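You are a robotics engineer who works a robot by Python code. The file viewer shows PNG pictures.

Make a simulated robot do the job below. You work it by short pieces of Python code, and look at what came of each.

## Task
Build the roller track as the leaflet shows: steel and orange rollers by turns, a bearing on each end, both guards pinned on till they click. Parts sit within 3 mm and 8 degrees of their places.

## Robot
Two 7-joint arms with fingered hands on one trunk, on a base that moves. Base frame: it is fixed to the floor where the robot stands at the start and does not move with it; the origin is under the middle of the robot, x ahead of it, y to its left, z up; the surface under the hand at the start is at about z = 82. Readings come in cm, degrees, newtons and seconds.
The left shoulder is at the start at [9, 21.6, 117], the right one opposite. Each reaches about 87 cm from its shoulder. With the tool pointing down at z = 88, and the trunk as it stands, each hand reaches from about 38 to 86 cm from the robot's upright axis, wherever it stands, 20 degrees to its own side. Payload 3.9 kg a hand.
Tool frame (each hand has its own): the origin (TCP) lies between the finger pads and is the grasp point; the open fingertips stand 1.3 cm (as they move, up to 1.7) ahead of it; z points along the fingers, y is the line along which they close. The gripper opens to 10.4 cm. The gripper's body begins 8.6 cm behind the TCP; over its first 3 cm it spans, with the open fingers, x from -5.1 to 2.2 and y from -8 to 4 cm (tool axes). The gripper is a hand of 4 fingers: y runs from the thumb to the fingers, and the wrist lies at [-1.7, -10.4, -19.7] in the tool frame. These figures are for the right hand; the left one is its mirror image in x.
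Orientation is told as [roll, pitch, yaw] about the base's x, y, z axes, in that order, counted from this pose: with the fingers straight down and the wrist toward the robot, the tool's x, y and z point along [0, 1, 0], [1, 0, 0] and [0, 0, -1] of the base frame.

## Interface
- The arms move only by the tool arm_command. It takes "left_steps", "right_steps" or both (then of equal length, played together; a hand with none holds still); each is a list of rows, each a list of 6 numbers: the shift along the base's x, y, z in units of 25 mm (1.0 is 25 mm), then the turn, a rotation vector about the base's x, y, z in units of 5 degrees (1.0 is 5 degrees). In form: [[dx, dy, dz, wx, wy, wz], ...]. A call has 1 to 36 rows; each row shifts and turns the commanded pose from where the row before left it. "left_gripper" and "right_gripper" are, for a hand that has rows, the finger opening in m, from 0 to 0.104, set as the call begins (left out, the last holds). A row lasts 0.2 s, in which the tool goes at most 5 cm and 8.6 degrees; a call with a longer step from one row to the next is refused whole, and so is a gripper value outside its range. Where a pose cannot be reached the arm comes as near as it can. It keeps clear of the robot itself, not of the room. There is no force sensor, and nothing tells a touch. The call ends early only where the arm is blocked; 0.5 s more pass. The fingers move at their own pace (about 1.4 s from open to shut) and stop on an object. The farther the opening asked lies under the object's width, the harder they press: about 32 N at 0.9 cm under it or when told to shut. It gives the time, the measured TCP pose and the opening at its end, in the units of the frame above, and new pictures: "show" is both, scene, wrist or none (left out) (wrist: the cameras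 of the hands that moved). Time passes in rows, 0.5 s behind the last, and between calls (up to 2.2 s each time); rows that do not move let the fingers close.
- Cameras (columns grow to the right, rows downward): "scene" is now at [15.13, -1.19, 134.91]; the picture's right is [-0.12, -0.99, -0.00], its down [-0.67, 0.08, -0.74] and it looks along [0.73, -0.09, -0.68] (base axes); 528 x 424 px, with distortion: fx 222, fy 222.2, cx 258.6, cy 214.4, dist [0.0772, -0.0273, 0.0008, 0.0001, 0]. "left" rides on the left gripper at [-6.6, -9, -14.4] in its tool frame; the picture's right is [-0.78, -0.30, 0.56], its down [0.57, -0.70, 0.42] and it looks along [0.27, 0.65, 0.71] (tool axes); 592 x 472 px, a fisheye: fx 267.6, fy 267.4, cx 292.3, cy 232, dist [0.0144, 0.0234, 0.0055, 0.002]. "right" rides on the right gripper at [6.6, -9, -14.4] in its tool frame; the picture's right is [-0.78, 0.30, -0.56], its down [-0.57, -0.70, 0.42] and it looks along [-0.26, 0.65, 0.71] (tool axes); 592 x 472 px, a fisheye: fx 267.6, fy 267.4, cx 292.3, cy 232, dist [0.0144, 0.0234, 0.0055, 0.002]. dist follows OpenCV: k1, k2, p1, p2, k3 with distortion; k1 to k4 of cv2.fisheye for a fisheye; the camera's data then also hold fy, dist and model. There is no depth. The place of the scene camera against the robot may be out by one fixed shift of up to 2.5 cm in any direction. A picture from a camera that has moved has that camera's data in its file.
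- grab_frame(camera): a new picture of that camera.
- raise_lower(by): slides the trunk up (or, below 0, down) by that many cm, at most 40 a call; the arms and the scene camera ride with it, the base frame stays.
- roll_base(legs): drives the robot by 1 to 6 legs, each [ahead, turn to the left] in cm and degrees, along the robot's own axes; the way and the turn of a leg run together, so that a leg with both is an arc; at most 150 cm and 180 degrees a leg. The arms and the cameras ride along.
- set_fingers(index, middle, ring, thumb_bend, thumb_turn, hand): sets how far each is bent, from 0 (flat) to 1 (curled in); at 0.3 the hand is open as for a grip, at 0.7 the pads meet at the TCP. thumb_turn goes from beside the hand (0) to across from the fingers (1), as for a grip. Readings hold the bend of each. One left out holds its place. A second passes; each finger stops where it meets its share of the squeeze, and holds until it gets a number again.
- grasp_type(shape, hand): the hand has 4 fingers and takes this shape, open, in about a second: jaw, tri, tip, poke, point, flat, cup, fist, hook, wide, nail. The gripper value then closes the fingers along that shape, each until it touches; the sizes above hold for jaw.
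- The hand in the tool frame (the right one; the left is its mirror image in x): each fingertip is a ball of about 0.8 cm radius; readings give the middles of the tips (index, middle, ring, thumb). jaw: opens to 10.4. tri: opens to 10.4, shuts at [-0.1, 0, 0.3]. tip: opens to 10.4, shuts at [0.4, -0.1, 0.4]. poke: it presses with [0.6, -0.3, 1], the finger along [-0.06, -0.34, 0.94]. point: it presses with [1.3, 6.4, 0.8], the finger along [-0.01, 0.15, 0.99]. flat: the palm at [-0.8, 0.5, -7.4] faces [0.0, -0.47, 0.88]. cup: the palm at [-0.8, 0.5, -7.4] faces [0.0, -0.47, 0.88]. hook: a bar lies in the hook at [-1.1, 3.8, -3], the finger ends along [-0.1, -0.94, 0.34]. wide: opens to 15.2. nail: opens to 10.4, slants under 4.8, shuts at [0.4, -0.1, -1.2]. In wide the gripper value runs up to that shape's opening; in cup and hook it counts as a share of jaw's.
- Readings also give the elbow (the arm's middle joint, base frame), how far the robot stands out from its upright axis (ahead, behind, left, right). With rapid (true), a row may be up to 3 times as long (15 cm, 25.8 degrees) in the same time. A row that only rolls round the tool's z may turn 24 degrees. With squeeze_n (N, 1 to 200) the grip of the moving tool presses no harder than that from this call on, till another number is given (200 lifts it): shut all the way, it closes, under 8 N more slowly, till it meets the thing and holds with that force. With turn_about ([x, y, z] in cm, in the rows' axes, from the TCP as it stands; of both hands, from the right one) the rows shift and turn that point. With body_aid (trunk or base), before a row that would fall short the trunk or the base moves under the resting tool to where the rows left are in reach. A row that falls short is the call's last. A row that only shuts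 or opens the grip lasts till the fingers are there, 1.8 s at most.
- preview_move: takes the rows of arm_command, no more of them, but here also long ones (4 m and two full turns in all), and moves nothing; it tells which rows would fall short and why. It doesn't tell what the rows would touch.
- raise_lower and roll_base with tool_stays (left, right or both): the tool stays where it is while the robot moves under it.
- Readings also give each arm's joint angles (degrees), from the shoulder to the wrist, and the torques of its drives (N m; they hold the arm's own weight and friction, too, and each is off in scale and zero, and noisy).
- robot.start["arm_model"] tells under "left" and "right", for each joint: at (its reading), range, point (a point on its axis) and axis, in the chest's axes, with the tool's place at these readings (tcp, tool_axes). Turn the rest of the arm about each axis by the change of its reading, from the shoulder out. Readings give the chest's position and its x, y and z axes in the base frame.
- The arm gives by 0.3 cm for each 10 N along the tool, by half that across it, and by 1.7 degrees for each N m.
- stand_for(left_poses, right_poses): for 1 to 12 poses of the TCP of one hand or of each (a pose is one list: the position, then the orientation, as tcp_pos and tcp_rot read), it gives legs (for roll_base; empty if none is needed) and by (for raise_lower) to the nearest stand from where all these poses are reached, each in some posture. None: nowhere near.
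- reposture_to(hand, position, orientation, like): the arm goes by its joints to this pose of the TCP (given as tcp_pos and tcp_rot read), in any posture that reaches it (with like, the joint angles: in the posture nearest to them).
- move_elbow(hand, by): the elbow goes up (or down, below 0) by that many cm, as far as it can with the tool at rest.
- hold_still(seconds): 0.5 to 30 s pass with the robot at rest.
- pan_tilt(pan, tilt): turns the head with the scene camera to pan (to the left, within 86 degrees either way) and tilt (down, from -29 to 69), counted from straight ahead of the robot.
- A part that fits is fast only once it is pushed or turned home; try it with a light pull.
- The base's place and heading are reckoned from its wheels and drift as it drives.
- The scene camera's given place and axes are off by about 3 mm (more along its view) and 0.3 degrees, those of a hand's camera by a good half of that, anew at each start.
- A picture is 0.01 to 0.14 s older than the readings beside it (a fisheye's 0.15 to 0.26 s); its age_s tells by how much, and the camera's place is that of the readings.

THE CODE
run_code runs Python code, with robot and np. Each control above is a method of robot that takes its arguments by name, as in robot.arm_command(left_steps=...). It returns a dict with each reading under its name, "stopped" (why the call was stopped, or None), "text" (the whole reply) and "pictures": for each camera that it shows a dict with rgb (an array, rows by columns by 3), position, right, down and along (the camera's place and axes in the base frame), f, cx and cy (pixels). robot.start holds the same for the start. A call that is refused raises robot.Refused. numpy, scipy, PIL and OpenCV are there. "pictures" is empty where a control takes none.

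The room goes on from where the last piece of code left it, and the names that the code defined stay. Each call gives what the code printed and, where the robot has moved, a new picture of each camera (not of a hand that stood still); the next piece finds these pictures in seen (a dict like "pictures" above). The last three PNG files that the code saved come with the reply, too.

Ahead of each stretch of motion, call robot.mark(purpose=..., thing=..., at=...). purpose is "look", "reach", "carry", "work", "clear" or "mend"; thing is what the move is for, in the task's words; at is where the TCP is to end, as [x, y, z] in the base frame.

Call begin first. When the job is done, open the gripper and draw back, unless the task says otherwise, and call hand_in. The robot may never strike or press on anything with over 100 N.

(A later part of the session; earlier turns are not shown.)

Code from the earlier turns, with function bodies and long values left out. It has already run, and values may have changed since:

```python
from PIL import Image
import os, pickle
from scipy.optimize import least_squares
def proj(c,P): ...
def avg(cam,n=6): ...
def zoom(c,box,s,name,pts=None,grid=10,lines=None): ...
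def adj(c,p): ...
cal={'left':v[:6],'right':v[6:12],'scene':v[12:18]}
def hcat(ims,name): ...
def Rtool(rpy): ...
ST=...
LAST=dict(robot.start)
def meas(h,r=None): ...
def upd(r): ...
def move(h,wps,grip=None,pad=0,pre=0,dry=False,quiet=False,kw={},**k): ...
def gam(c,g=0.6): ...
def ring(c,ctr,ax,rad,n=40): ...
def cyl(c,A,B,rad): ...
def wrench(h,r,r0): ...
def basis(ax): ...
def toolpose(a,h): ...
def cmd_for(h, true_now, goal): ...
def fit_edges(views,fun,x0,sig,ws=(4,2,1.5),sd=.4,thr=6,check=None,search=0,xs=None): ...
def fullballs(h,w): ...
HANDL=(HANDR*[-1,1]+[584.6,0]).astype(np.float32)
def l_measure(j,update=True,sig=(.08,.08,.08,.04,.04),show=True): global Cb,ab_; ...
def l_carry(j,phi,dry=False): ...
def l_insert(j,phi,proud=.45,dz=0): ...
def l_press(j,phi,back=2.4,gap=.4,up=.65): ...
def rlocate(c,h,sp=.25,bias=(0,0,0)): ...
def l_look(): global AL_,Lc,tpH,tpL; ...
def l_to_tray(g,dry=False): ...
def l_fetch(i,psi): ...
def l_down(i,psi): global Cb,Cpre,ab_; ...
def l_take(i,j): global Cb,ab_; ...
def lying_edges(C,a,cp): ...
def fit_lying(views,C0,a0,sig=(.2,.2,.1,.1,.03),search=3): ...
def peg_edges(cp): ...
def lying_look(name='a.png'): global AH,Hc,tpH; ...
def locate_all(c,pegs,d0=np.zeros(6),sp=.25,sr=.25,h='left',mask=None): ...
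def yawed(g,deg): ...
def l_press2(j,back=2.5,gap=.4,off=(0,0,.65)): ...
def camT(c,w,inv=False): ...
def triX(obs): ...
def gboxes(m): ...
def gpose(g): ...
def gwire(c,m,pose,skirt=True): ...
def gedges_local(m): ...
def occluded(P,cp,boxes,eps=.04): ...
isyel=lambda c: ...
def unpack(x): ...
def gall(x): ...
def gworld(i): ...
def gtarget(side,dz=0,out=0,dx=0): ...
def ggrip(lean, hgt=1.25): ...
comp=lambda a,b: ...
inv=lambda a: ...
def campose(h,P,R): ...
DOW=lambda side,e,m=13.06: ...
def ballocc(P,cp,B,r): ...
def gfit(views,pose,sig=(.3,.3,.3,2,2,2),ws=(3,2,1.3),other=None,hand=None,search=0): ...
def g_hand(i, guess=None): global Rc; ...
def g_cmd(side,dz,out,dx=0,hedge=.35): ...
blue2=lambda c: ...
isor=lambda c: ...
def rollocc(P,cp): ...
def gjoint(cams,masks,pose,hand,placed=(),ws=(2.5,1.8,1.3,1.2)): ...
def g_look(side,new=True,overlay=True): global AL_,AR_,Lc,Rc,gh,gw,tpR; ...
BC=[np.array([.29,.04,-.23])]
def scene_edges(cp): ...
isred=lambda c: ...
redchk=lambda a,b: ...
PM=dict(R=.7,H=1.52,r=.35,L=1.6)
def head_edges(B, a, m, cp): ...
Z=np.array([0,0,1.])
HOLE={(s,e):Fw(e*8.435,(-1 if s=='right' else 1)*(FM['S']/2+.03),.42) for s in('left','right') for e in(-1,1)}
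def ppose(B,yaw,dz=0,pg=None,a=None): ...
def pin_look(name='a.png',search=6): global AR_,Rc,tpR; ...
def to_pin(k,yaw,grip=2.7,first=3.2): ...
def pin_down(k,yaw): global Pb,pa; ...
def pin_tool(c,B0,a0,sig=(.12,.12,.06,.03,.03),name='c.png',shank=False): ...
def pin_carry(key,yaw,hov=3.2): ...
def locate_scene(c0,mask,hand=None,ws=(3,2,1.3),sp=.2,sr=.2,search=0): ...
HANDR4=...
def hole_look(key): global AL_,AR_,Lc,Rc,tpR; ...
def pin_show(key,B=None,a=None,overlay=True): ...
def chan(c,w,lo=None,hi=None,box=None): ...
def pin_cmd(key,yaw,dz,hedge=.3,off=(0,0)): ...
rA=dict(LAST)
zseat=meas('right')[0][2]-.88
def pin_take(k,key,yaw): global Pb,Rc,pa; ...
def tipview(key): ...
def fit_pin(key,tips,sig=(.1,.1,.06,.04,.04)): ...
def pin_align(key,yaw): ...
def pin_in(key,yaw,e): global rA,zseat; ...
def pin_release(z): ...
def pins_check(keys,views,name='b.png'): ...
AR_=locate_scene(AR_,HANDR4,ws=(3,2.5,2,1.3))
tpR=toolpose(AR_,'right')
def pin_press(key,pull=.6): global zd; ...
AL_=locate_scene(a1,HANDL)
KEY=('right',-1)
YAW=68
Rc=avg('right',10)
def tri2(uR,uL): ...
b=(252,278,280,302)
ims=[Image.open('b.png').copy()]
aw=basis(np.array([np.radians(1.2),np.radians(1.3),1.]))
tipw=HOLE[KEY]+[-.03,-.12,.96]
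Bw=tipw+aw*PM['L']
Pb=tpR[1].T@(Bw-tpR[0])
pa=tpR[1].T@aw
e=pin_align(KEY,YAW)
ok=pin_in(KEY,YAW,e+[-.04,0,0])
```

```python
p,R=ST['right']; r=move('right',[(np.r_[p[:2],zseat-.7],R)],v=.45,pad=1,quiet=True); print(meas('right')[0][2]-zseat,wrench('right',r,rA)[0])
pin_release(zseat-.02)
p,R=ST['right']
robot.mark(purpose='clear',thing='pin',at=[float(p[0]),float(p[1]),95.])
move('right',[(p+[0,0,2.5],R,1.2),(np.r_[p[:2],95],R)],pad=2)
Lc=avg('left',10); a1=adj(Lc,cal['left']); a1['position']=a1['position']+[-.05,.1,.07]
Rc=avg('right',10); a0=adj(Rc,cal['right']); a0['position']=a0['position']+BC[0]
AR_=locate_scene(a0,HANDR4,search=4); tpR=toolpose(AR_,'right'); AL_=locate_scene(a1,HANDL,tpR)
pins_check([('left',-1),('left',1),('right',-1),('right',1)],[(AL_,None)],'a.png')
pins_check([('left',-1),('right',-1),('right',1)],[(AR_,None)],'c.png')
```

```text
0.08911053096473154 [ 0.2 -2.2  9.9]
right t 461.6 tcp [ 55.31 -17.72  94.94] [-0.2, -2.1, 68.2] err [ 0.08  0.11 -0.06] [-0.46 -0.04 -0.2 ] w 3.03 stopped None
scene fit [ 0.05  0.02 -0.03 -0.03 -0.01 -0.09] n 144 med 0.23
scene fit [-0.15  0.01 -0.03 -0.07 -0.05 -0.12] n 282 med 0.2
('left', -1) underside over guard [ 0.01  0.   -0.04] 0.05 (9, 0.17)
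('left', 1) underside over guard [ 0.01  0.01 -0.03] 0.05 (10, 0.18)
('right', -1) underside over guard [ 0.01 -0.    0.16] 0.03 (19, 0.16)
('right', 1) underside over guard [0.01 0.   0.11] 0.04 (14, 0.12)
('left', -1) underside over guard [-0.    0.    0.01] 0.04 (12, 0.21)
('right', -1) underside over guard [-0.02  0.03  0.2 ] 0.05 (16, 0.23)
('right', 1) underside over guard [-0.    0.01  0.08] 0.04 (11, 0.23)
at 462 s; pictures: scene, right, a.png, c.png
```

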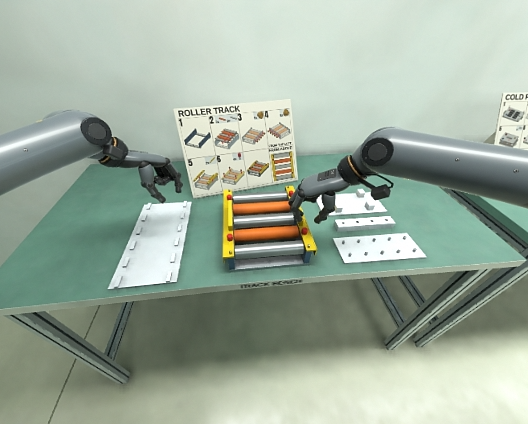

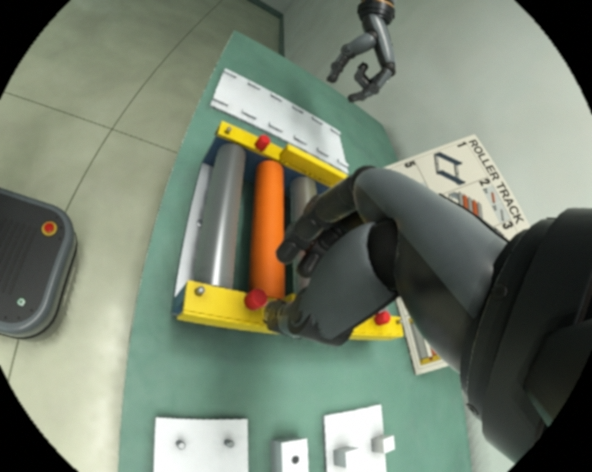

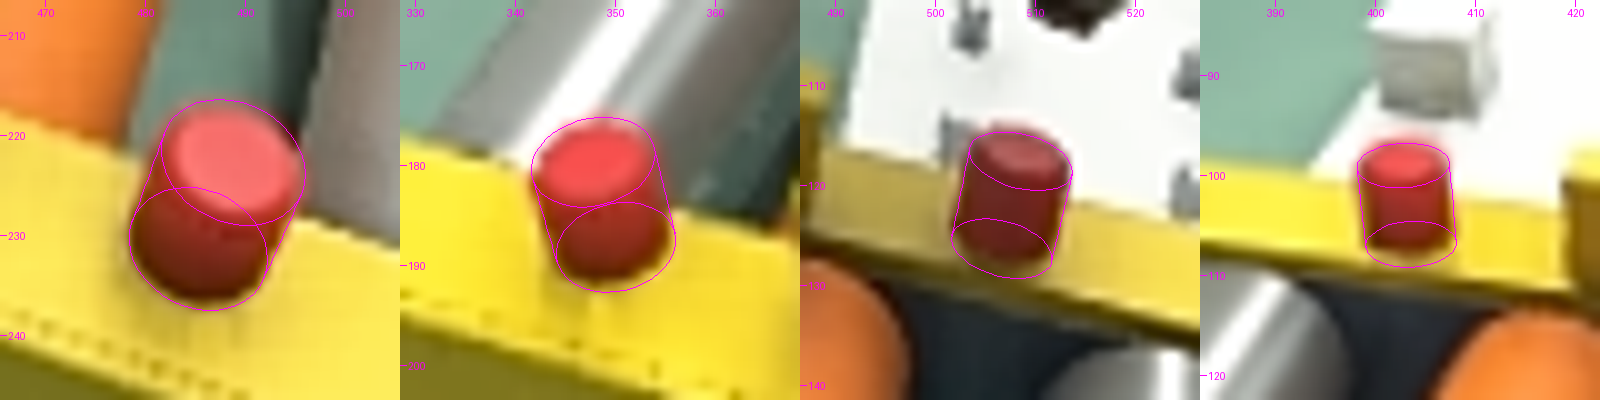

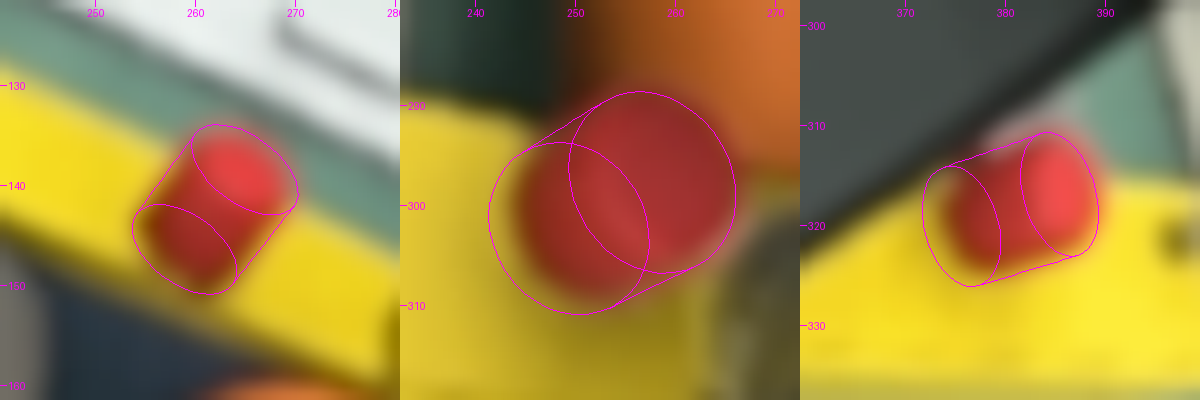

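```python
TP=np.array([.6,-.3,1.])
def pokepose(key,yaw,dz): 
    R=Rtool([0,0,yaw]); return HOLE[key]+[0,0,PM['H']+dz]-R@TP,R
BK=np.array([.3,-.08,-.15])
g=pokepose(('right',-1),68,.9)
robot.mark(purpose='reach',thing='near pin of the right guard, to press it fully home',at=[float(x) for x in np.round(g[0],1)])
r=robot.grasp_type(shape='poke',hand='right'); print(r['right_fingertips'],r['stopped'],r['right_tcp_pos'] if 'right_tcp_pos' in r else list(r))
print(g[0]-BK,ST['right'][0])
```

```text
[[0.67, 0.72, 0.55], [-1.19, -0.24, -4.01], [-2.99, -0.74, -4.64], [1.31, 0.02, -3.48]] None [55.31, -17.72, 94.95]
[ 56.11326459 -17.34382864  92.11904835] [ 55.23352883 -17.83038967  95.        ]
at 463 s; pictures: scene, right
```

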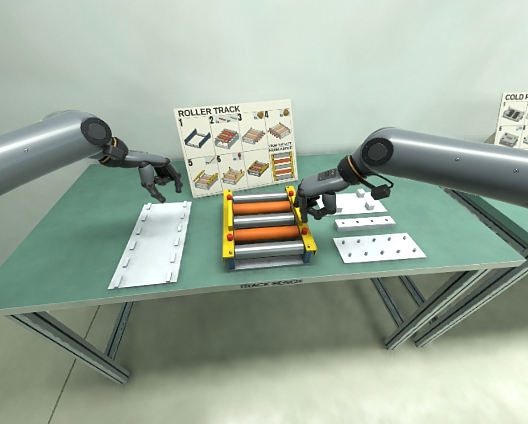

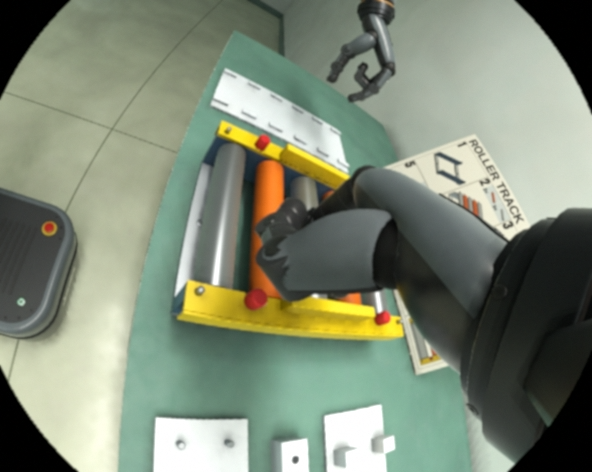

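```python
r=robot.grab_frame(camera='left'); print(r['text'][:1500])
Lc=avg('left',8)
p,R=tpR
for nm,t in (('doc',[.65,-.03,.25]),('read',[.67,.72,.55])): print(nm,proj(AL_,p+R@np.array(t)))
cx,cy=proj(AL_,p)[0].astype(int)
L=[ring(AL_,p+R@np.array(t),basis(p-AL_['position']),.8) for t in([.65,-.03,.25],[.67,.72,.55])]
zoom(gam(Lc,.7),(cx-45,cy-55,cx+35,cy+50),9,'a.png',lines=L)
print([k for k in r if 'right' in k])
```

```text
taken
doc [[520.12242588  90.90737316]]
read [[517.73770045  94.66831009]]
[]
at 463 s; pictures: a.png
```

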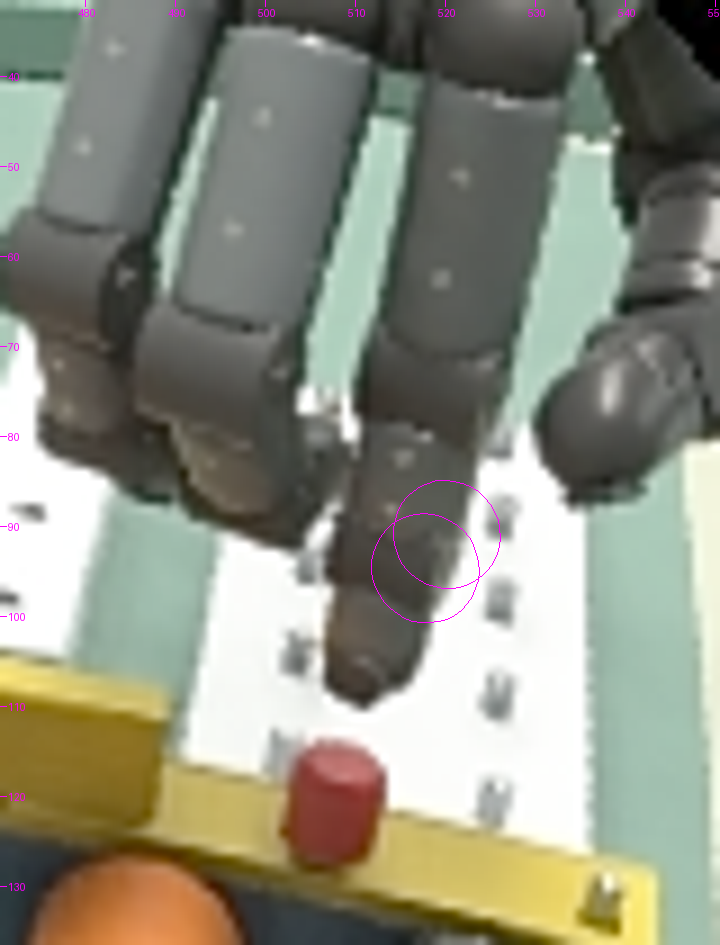

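```python
r=upd(robot.hold_still(seconds=.5)); print(r['text'])
print(tpR, AL_['position'])
Rc=avg('right',8); a0=adj(Rc,cal['right']); a0['position']=a0['position']+BC[0]
zoom(gam(Rc,.6),(230,180,350,320),7,'b.png',lines=[ring(AR_,tpR[0]+tpR[1]@np.array(r['right_fingertips'][0]),basis(tpR[0]-AR_['position']),.8)])
```

```text
time: 463.7
left_tcp_pos: [66.52, 17.87, 96.98]
left_tcp_rot: [-15.2, 0.2, -35.2]
left_gripper_width: 3.37
left_shape: tip
left_bend: [0.58, 0.93, 0.95, 0.58, 1.0]
left_fingertips: [[-0.96, 2.41, 0.41], [1.12, -0.36, -4.65], [3.05, -0.68, -5.4], [-0.02, -2.45, 0.27]]
left_joint angles: [68.4, 65.2, -60.3, 88.5, 102.5, -55.0, 2.9]
left_joint torques: [16.75, 5.97, 10.89, 2.49, -0.75, 0.78, 0.1]
left_elbow: [29.06, 42.81, 115.82]
right_tcp_pos: [55.32, -17.72, 94.95]
right_tcp_rot: [-0.2, -2.2, 68.2]
right_gripper_width: 0.0
right_shape: poke
right_bend: [0.71, 0.93, 0.95, 1.0, 1.0]
right_fingertips: [[0.69, 0.07, 0.39], [-1.15, -0.39, -4.58], [-3.06, -0.69, -5.38], [0.68, -0.35, -4.02]]
right_joint angles: [63.0, 81.1, -60.5, 113.6, 110.6, -50.6, -28.3]
right_joint torques: [14.07, 6.02, 11.26, -1.73, -0.65, 0.54, 0.18]
right_elbow: [23.13, -47.22, 117.82]
trunk travel left (down, up): [-60.4, 33.6]
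robot x, y, heading: [-0.21, -0.27, 0.1]
stands out: [73.3, 23.5, 49.5, 54.4]
chest position: [-0.04, 0.11, 114.88]
chest axes: [[1.0, 0.0011, -0.0002], [-0.0011, 1.0, 0.0], [0.0002, 0.0, 1.0]]
head pan, tilt: [-6.7, 42.5]
(array([ 55.52623868, -17.78817372,  94.7596733 ]), array([[-9.27554873e-01,  3.73373437e-01,  1.53046989e-02],
       [ 3.73686649e-01,  9.26830108e-01,  3.66638697e-02],
       [-4.95540728e-04,  3.97269126e-02, -9.99210452e-01]])) [ 57.8780577   21.17113904 112.8232636 ]
at 464 s; pictures: scene, b.png
```

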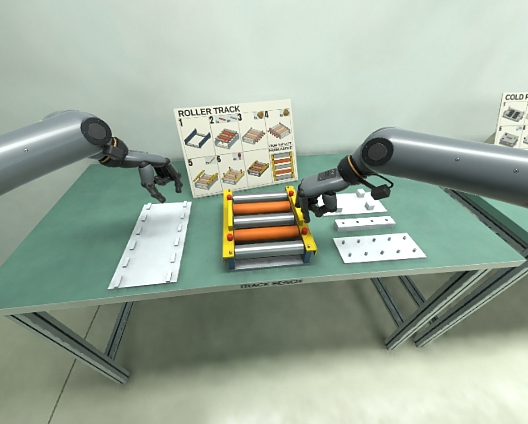

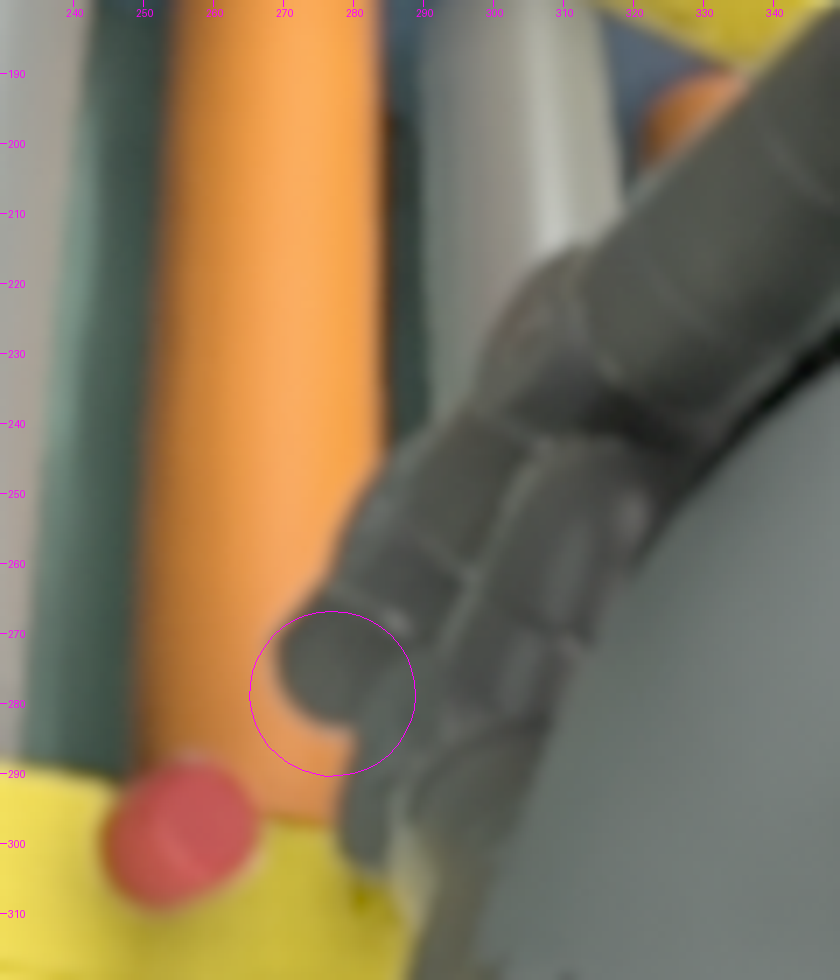

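```python
Lc=avg('left',8); a1=adj(Lc,cal['left']); a1['position']=a1['position']+[-.05,.1,.07]; AL_=locate_scene(a1,HANDL,tpR)
p,R=tpR; t=np.array(r['right_fingertips'][0]); print(proj(AL_,p+R@t),proj(AR_,p+R@t))
cx,cy=proj(AL_,p)[0].astype(int)
zoom(gam(Lc,.6),(cx-20,cy-25,cx+20,cy+20),20,'a.png',grid=5,lines=[ring(AL_,p+R@t,basis(p-AL_['position']),.8)])
B,rr=fullballs('right',0); print(np.round(B[:12],2),rr[:12])
```

```text
scene fit [-0.17  0.01  0.03 -0.04 -0.11 -0.11] n 284 med 0.22
[[519.94868593  91.91340817]] [[277.00155735 278.59105079]]
[[ 0.85  0.7   0.38]
 [ 0.88  1.06  0.09]
 [ 0.9   1.42 -0.21]
 [ 0.92  1.79 -0.51]
 [ 0.95  2.15 -0.8 ]
 [ 0.95  2.15 -0.8 ]
 [ 0.97  2.44 -1.33]
 [ 1.    2.72 -1.85]
 [ 1.03  3.01 -2.38]
 [ 1.05  3.3  -2.9 ]
 [ 1.05  3.3  -2.9 ]
 [ 1.09  3.22 -3.88]] [0.8    0.8375 0.875  0.9125 0.95   0.95   0.9625 0.975  0.9875 1.     1.     1.025 ]
at 464 s; pictures: a.png
```

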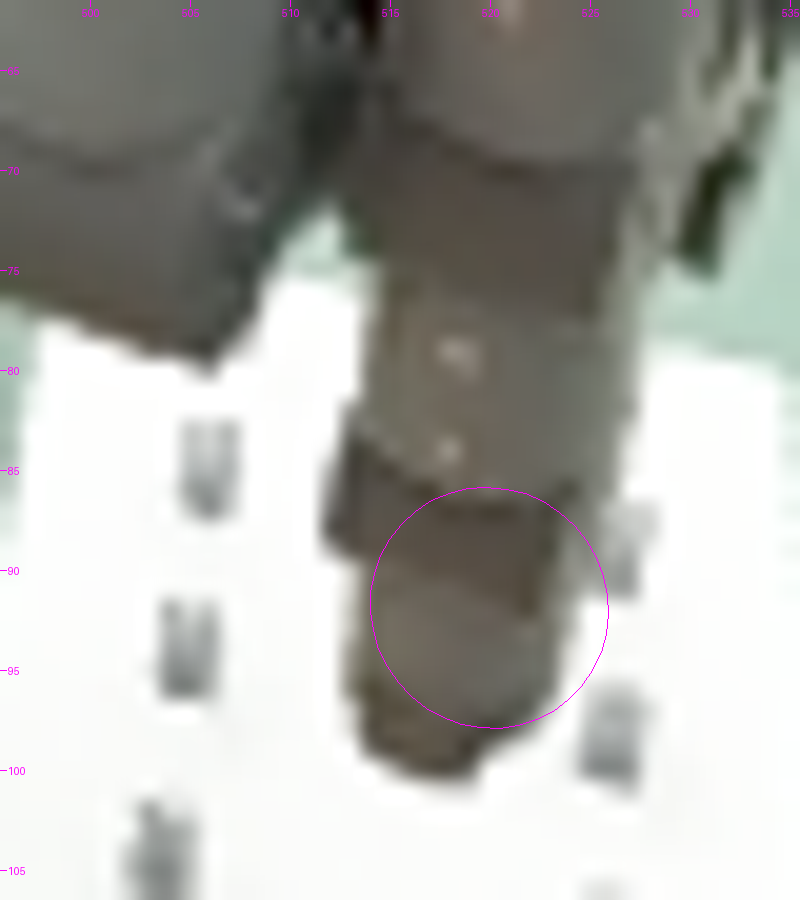

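```python
s=least_squares(lambda X: np.r_[proj(AR_,X)[0]-[278,273.5],proj(AL_,X)[0]-[518.2,95]],tpR[0]); print(tpR[1].T@(s.x-tpR[0]),s.fun)
TP=np.array([.63,.2,1.2])
K4=('right',-1); g=pokepose(K4,68,.2+.55); g=cmd_for('right',tpR,g); print(g[0],ST['right'][0])
p,R=ST['right']
r=move('right',[(np.r_[g[0][:2],g[0][2]+1.2],g[1]),g],v=1.2,pad=2,kw=dict(squeeze_n=200)); rP=dict(LAST); print(r['right_fingertips'],r['right_shape'])
def poke_look(key):
    global Rc,Lc,AR_,AL_,tpR
    Rc=avg('right',8); Lc=avg('left',5); a0=adj(Rc,cal['right']); a0['position']=a0['position']+BC[0]
    AR_=locate_scene(a0,HANDR4,search=4); BC[0]=AR_['position']-adj(Rc,cal['right'])['position']; tpR=toolpose(AR_,'right')
    a1=adj(Lc,cal['left']); a1['position']=a1['position']+[-.05,.1,.07]; AL_=locate_scene(a1,HANDL,tpR)
    T=tpR[0]+tpR[1]@TP; print('tip - pin top (seated)',np.round(T-HOLE[key]-[0,0,PM['H']],2),'true-cmd',np.round(tpR[0]-ST['right'][0],2)); ims=[]
    for c,hw,sc in((AR_,30,12),(AL_,20,18)):
        cx,cy=proj(c,HOLE[key]+[0,0,1.6])[0].astype(int); zoom(gam(c,.7),(cx-hw,cy-hw,cx+hw,cy+hw),sc,'b.png',lines=cyl(c,HOLE[key],HOLE[key]+Z*PM['H'],PM['R'])); ims.append(Image.open('b.png').copy())
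    hcat(ims,'a.png'); os.remove('b.png'); return T-HOLE[key]-[0,0,PM['H']]
d=poke_look(K4)
```

```text
[0.67751744 0.61645204 0.64349152] [-0.14614016 -0.04218822 -0.2233333  -0.18256387]
[ 55.96106696 -17.94087472  92.25937505] [ 55.23352883 -17.83038967  95.        ]
right t 465.2 tcp [ 56.22 -17.82  92.25] [0.0, -0.3, 68.3] err [ 0.26  0.12 -0.01] [ 0.04 -0.07 -0.03] w 0.0 stopped None
[[0.69, 0.07, 0.39], [-1.15, -0.39, -4.58], [-3.06, -0.69, -5.38], [0.68, -0.35, -4.02]] poke
scene fit [ 0.14 -0.15  0.05  0.23 -0.    0.01] n 142 med 0.25
scene fit [-0.1   0.02 -0.03 -0.07 -0.02 -0.08] n 278 med 0.21
tip - pin top (seated) [ 0.06 -0.07  0.85] true-cmd [ 0.35 -0.03 -0.14]
at 465 s; pictures: scene, right, a.png
```

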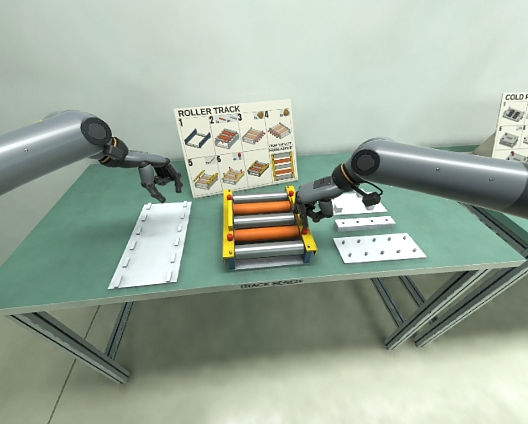

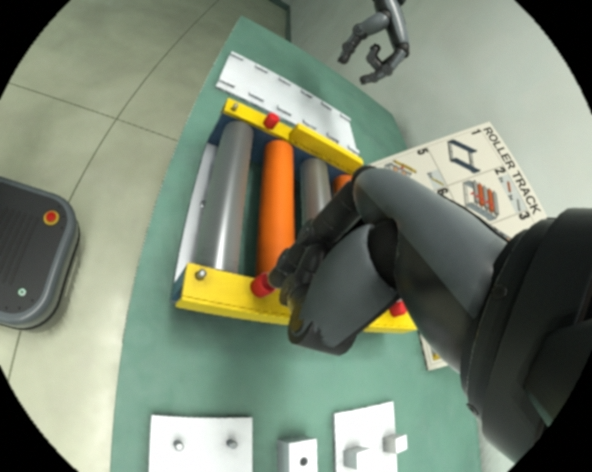

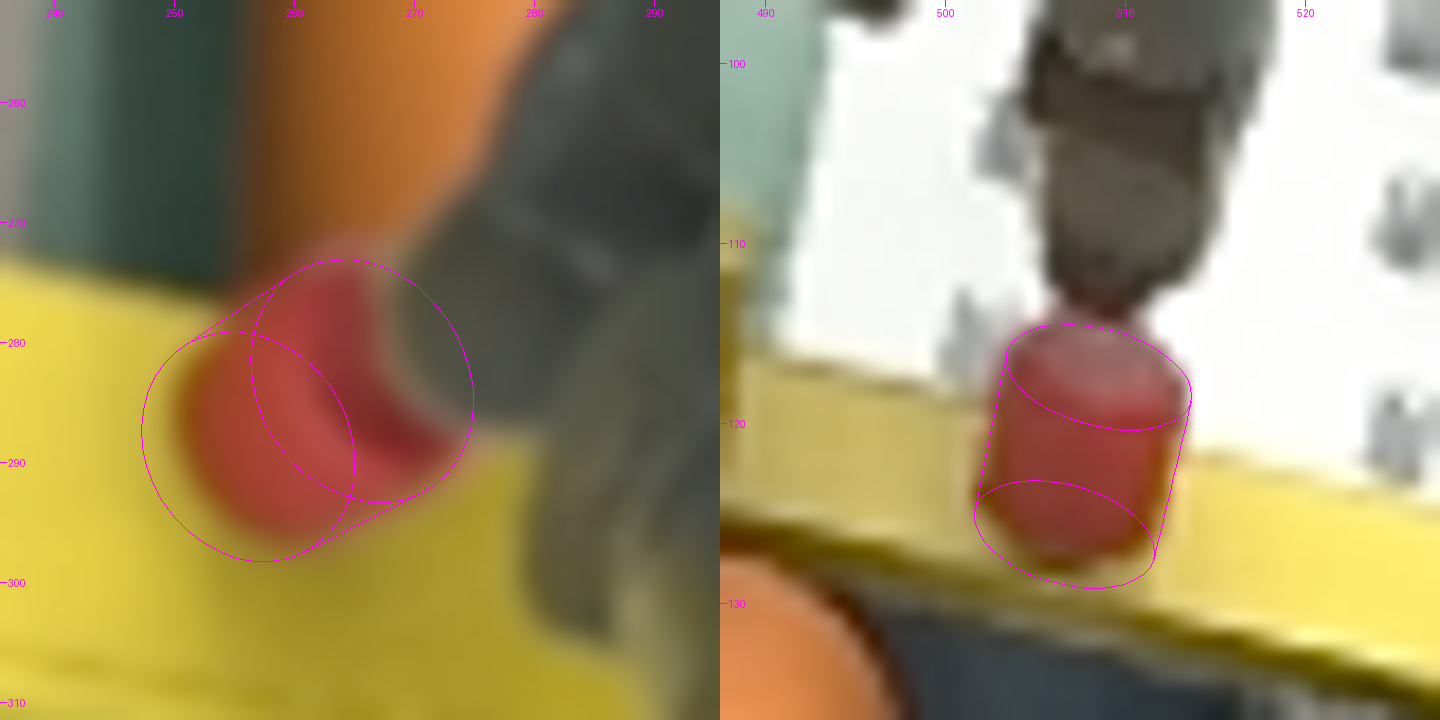

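```python
p,R=ST['right']; zt=p[2]-d[2]
robot.mark(purpose='work',thing='near pin of the right guard (press fully home)',at=[float(x) for x in np.round(np.r_[p[:2],zt],1)])
q=p[:2]+[-.03,.1]
r=move('right',[(np.r_[q,zt+.35],R),(np.r_[q,zt-1.3],R)],v=.35,pad=2,rnd=.05); print('read',meas('right')[0][2]-zt,wrench('right',r,rP)[0],r['right_fingertips'][0])
d2=poke_look(K4)
```

```text
right t 467.7 tcp [ 56.2  -17.64  91.4 ] [-0.4, -1.0, 68.2] err [0.27 0.2  1.29] [ 0.54 -0.7  -0.14] w 0.0 stopped None
read -0.012194688144859356 [ 0.3  1.7 21.7] [0.7, -0.21, 0.19]
scene fit [ 0.14  0.08  0.    0.1   0.05 -0.13] n 146 med 0.21
scene fit [ 0.03  0.02 -0.03 -0.02  0.01 -0.19] n 281 med 0.19
tip - pin top (seated) [ 0.11  0.21 -0.05] true-cmd [0.42 0.14 1.11]
at 468 s; pictures: scene, right, a.png
```

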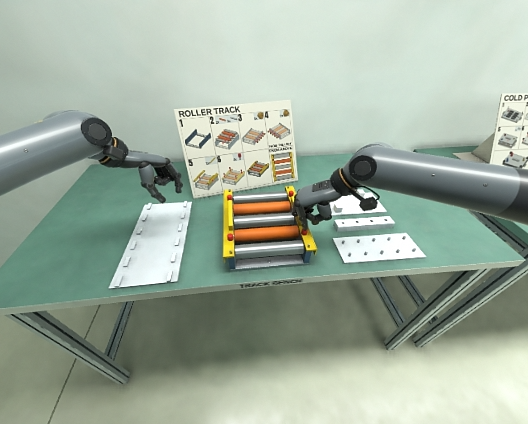

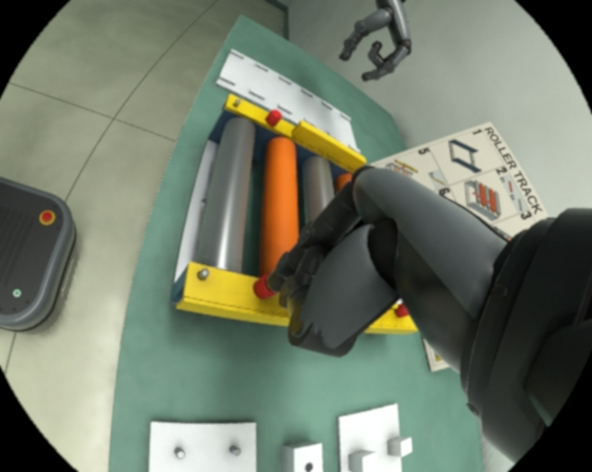

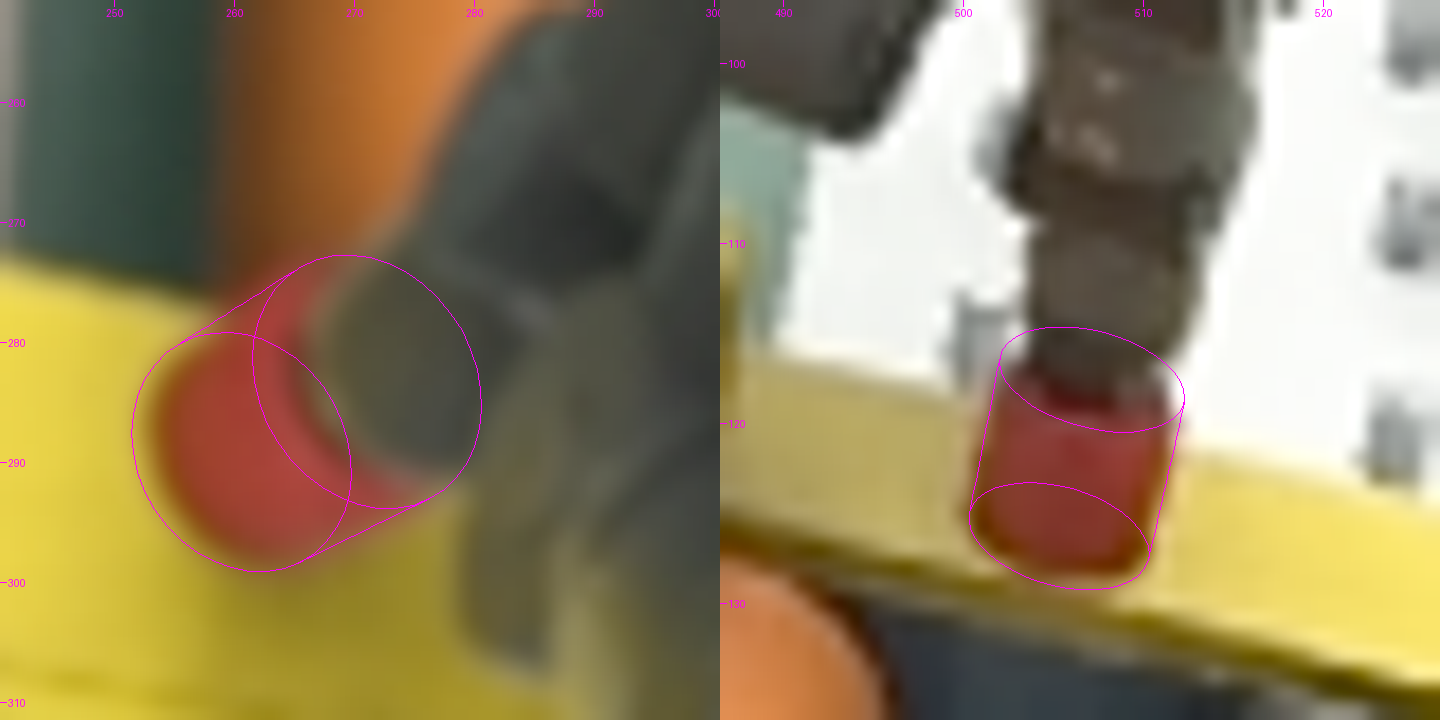

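```python
A_b=(dict(AR_),dict(AL_))
def low_edge(views,key):
    out=[]
    for c in views:
        f=lambda x,cp: [a[head_edges(HOLE[key]+x[:3],Z,PM,cp)[0][:,2]<HOLE[key][2]+x[2]+.02] for a in head_edges(HOLE[key]+x[:3],Z,PM,cp)]
        try:
            x,sg,q,M=fit_edges([(c,None)],f,np.zeros(3),[.003,.003,.4],ws=(3,2,1.5),sd=.5,thr=5,check=redchk); out.append((round(x[2],2),q))
        except Exception as ex: out.append(str(ex))
    return out
print('before',low_edge(A_b,K4),'left pins',low_edge(A_b,('left',-1)),low_edge(A_b[1:],('left',1)),'far right',low_edge(A_b,('right',1)))
p,R=ST['right']
r=move('right',[(np.r_[p[:2],zt-1.8],R)],v=.3,pad=2); print('read',meas('right')[0][2]-zt,wrench('right',r,rP)[0],r['right_fingertips'][0])
d3=poke_look(K4); print('after',low_edge((AR_,AL_),K4))
```

```text
before [(np.float64(0.0), (0, None)), (np.float64(0.1), (4, 0.08))] left pins [(np.float64(0.0), (0, None)), (np.float64(0.0), (0, None))] [(np.float64(0.0), (0, None))] far right [(np.float64(0.0), (0, None)), (np.float64(0.1), (4, 0.2))]
right t 469.3 tcp [ 56.11 -17.42  91.48] [-0.4, -1.0, 68.1] err [0.18 0.42 1.87] [ 0.54 -0.7  -0.24] w 0.0 stopped None
read 0.06780531185513894 [-0.4  1.4 27.9] [0.59, -0.24, 0.17]
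scene fit [-0.15 -0.02 -0.1   0.14 -0.02 -0.18] n 144 med 0.2
scene fit [-0.08  0.02  0.05  0.05 -0.02 -0.21] n 288 med 0.21
tip - pin top (seated) [ 0.14  0.34 -0.01] true-cmd [0.44 0.27 1.65]
after [(np.float64(0.0), (0, None)), (np.float64(0.07), (3, 0.27))]
at 469 s; pictures: scene, a.png
```

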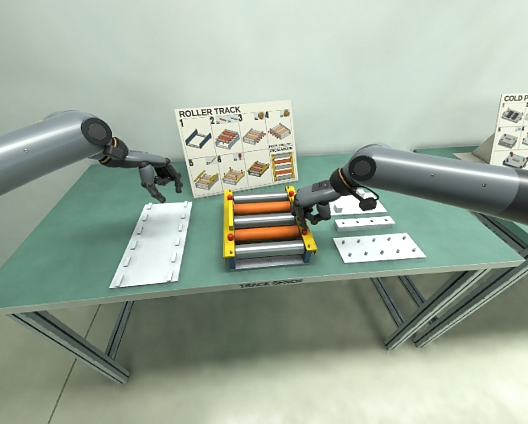

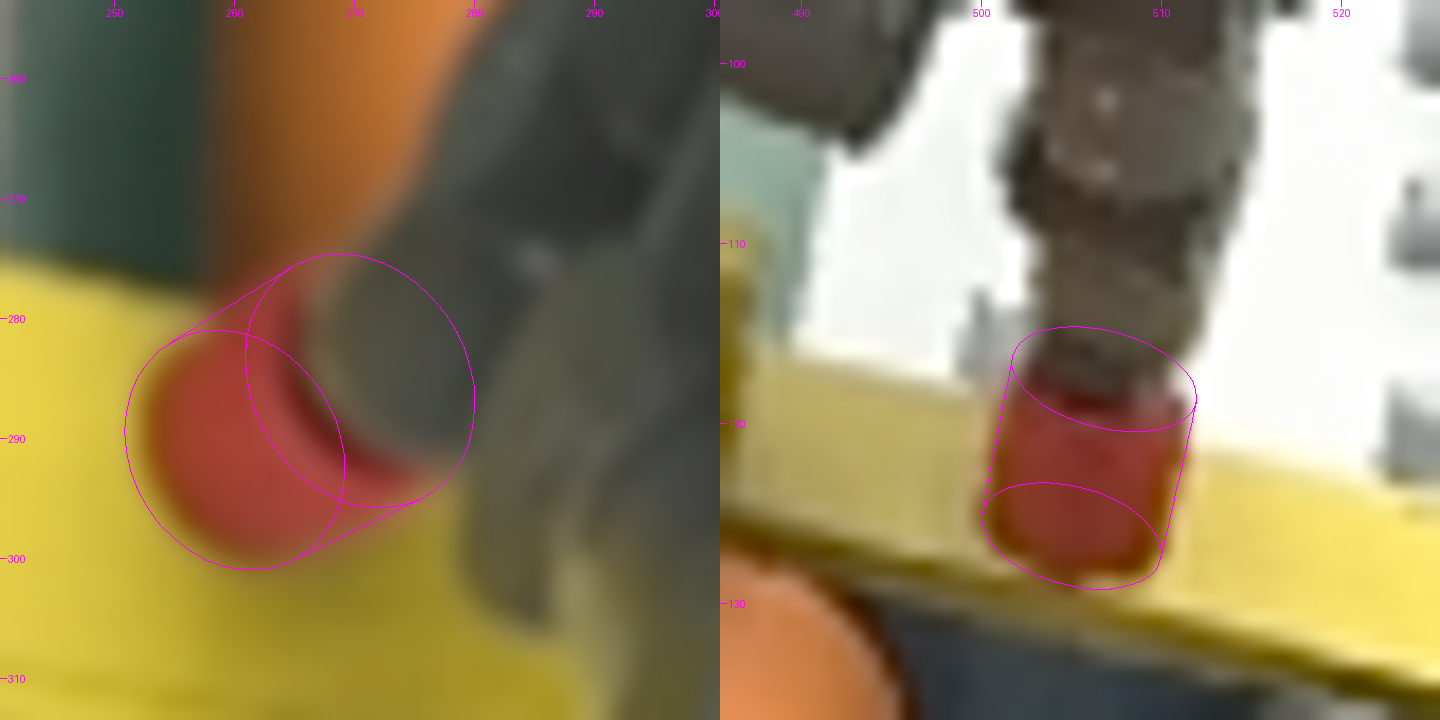

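```python
K3=('right',1); p,R=ST['right']
g=pokepose(K3,58,.75); g=(g[0]-[.3,-.08,-.14],g[1])
robot.mark(purpose='reach',thing='far pin of the right guard, to press it fully home',at=[float(x) for x in np.round(g[0],1)])
r=move('right',[(np.r_[p[:2]-[0,.08],zt+.6],R,.9),(np.r_[p[:2]+[1,0],94.3],R),(np.r_[g[0][:2]-[1,0],94.3],g[1]),(g[0],g[1],1.2)],pad=2); rP=dict(LAST); print(r['right_fingertips'][0])
d=poke_look(K3)
pins_check([('left',-1),('left',1),('right',-1),('right',1)],[(AL_,None)],'b.png')
pins_check([('left',-1),('left',1),('right',-1)],[(AR_,None)],'c.png')
```

```text
right t 472.0 tcp [ 72.79 -18.08  92.2 ] [0.0, -0.2, 58.2] err [ 0.04 -0.05  0.04] [ 0.17 -0.11  0.2 ] w 0.0 stopped None
[0.85, 0.0, 0.28]
scene fit [ 0.02  0.09  0.03  0.19  0.09 -0.19] n 213 med 0.2
scene fit [-0.15  0.02  0.04 -0.07 -0.03 -0.2 ] n 281 med 0.22
tip - pin top (seated) [ 0.05 -0.1   0.63] true-cmd [ 0.35 -0.19 -0.26]
('left', -1) underside over guard [ 0.02 -0.   -0.02] 0.05 (10, 0.08)
('left', 1) underside over guard [ 0.02  0.01 -0.  ] 0.05 (11, 0.19)
('right', -1) underside over guard [ 0.01 -0.   -0.05] 0.04 (15, 0.34)
('right', 1) underside over guard [0.   0.   0.12] 0.04 (17, 0.22)
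('left', -1) underside over guard [ 0.02  0.01 -0.01] 0.03 (11, 0.24)
('left', 1) underside over guard [-0.    0.    0.16] 0.04 (10, 0.27)
('right', -1) underside over guard [ 0.03  0.03 -0.05] 0.08 (7, 0.5)
at 472 s; pictures: scene, right, a.png, b.png, c.png
```

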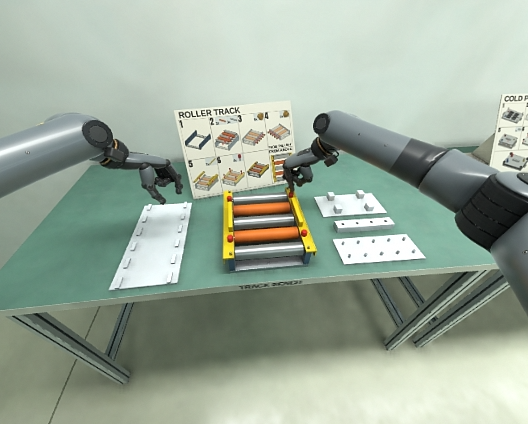

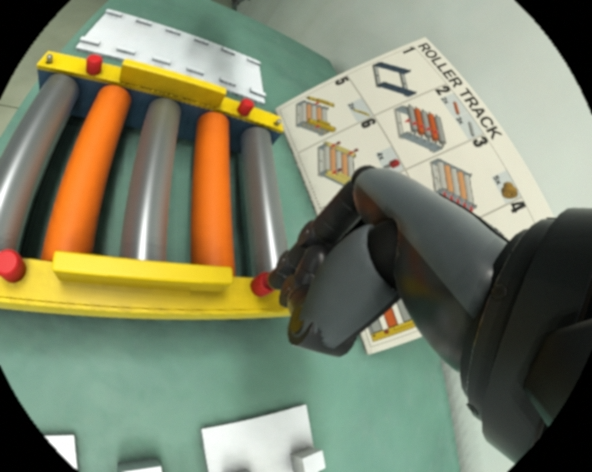

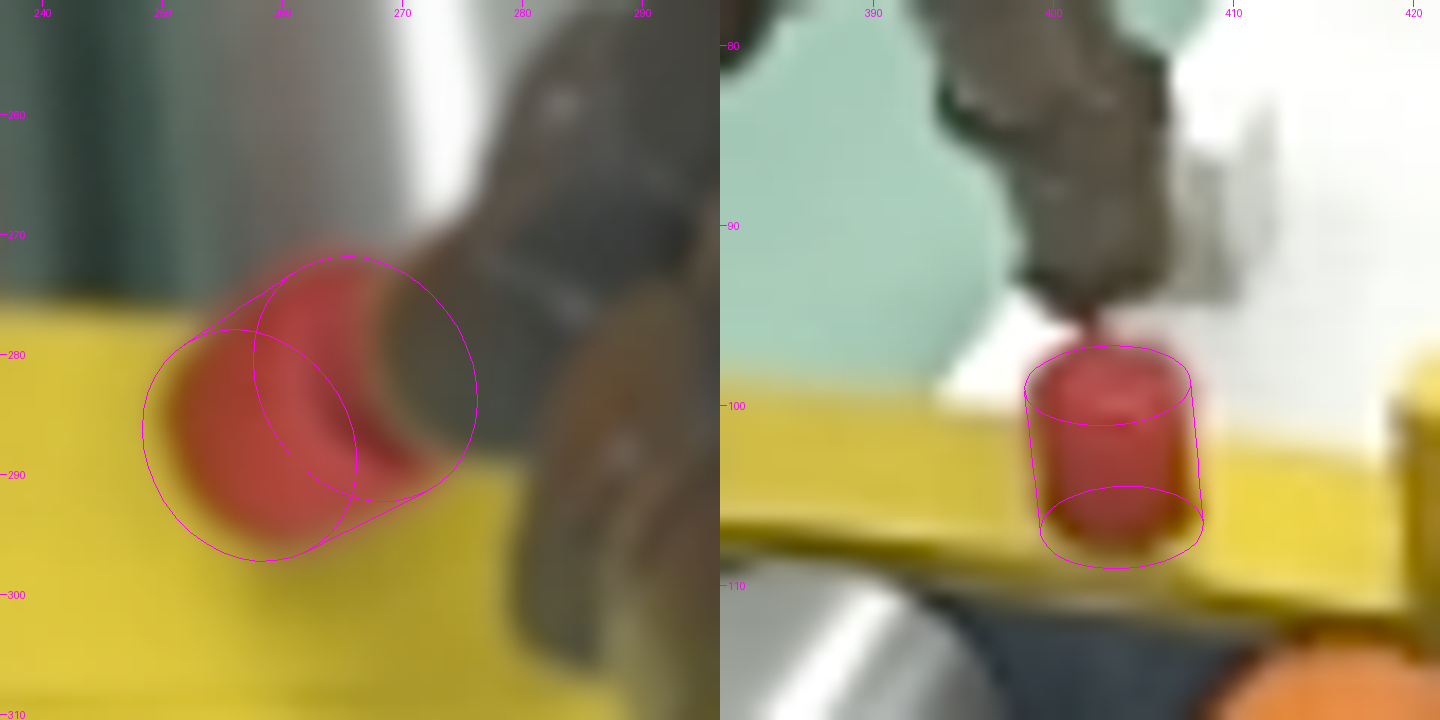

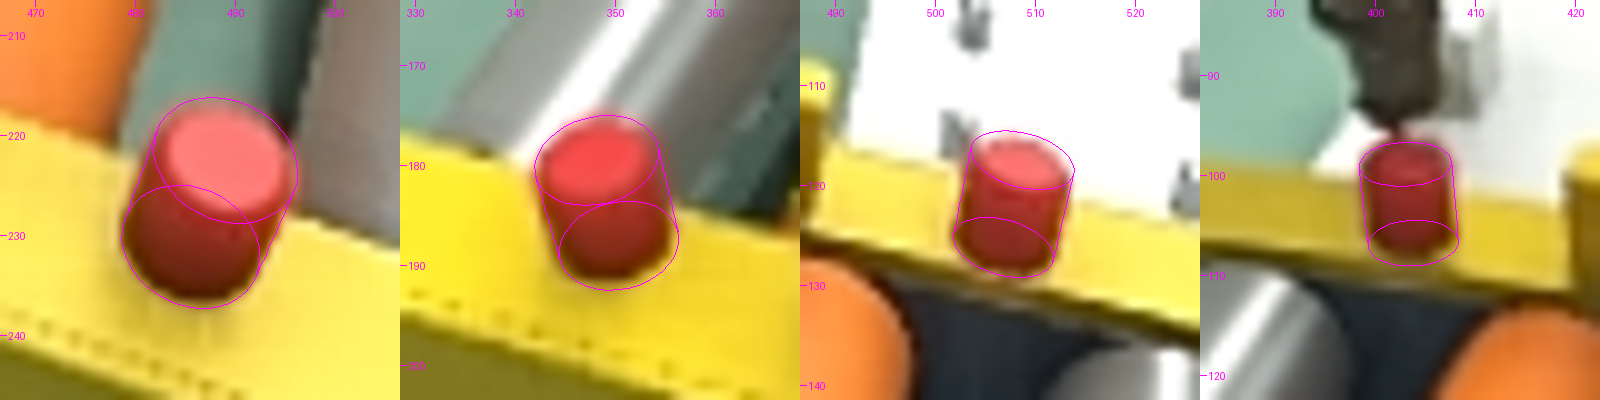

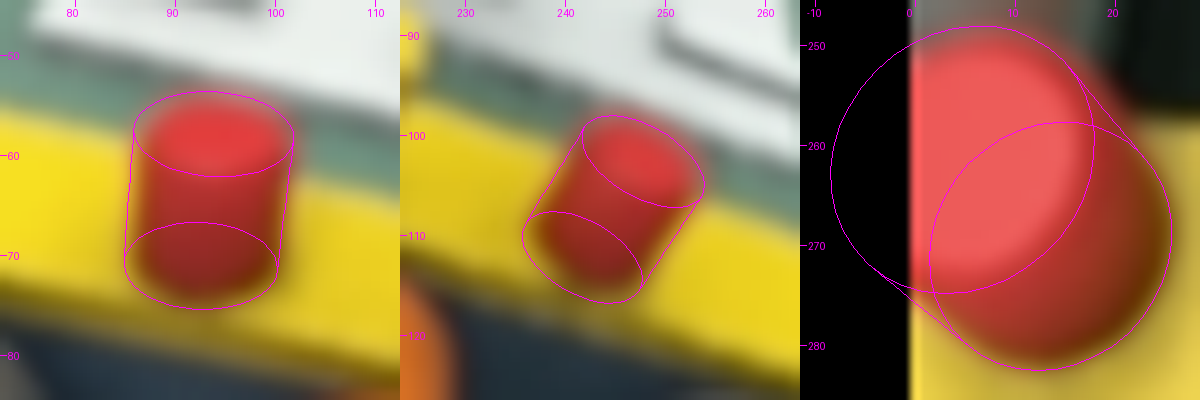

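```python
p,R=ST['right']; zt=p[2]-d[2]
robot.mark(purpose='work',thing='far pin of the right guard (press fully home)',at=[float(x) for x in np.round(np.r_[p[:2],zt],1)])
q=p[:2]+[.03,.12]
r=move('right',[(np.r_[q,zt+.3],R),(np.r_[q,zt-1.7],R)],v=.35,pad=2,rnd=.05); print('read',meas('right')[0][2]-zt,wrench('right',r,rP)[0],r['right_fingertips'][0])
d2=poke_look(K3); print(low_edge((AL_,),K3))
```

```text
right t 474.7 tcp [ 73.11 -17.65  91.43] [-0.2, -1.0, 58.0] err [0.33 0.26 1.61] [ 0.74 -0.7  -0.  ] w 0.0 stopped None
read -0.09428398584711317 [-5.8  1.5 21.8] [0.6, -0.24, 0.22]
scene fit [ 0.04  0.02  0.03  0.1   0.03 -0.16] n 207 med 0.21
scene fit [-0.07  0.16  0.08 -0.05 -0.01 -0.21] n 281 med 0.23
tip - pin top (seated) [ 0.28  0.41 -0.05] true-cmd [0.53 0.19 1.39]
[(np.float64(0.05), (5, 0.06))]
at 475 s; pictures: scene, right, a.png
```

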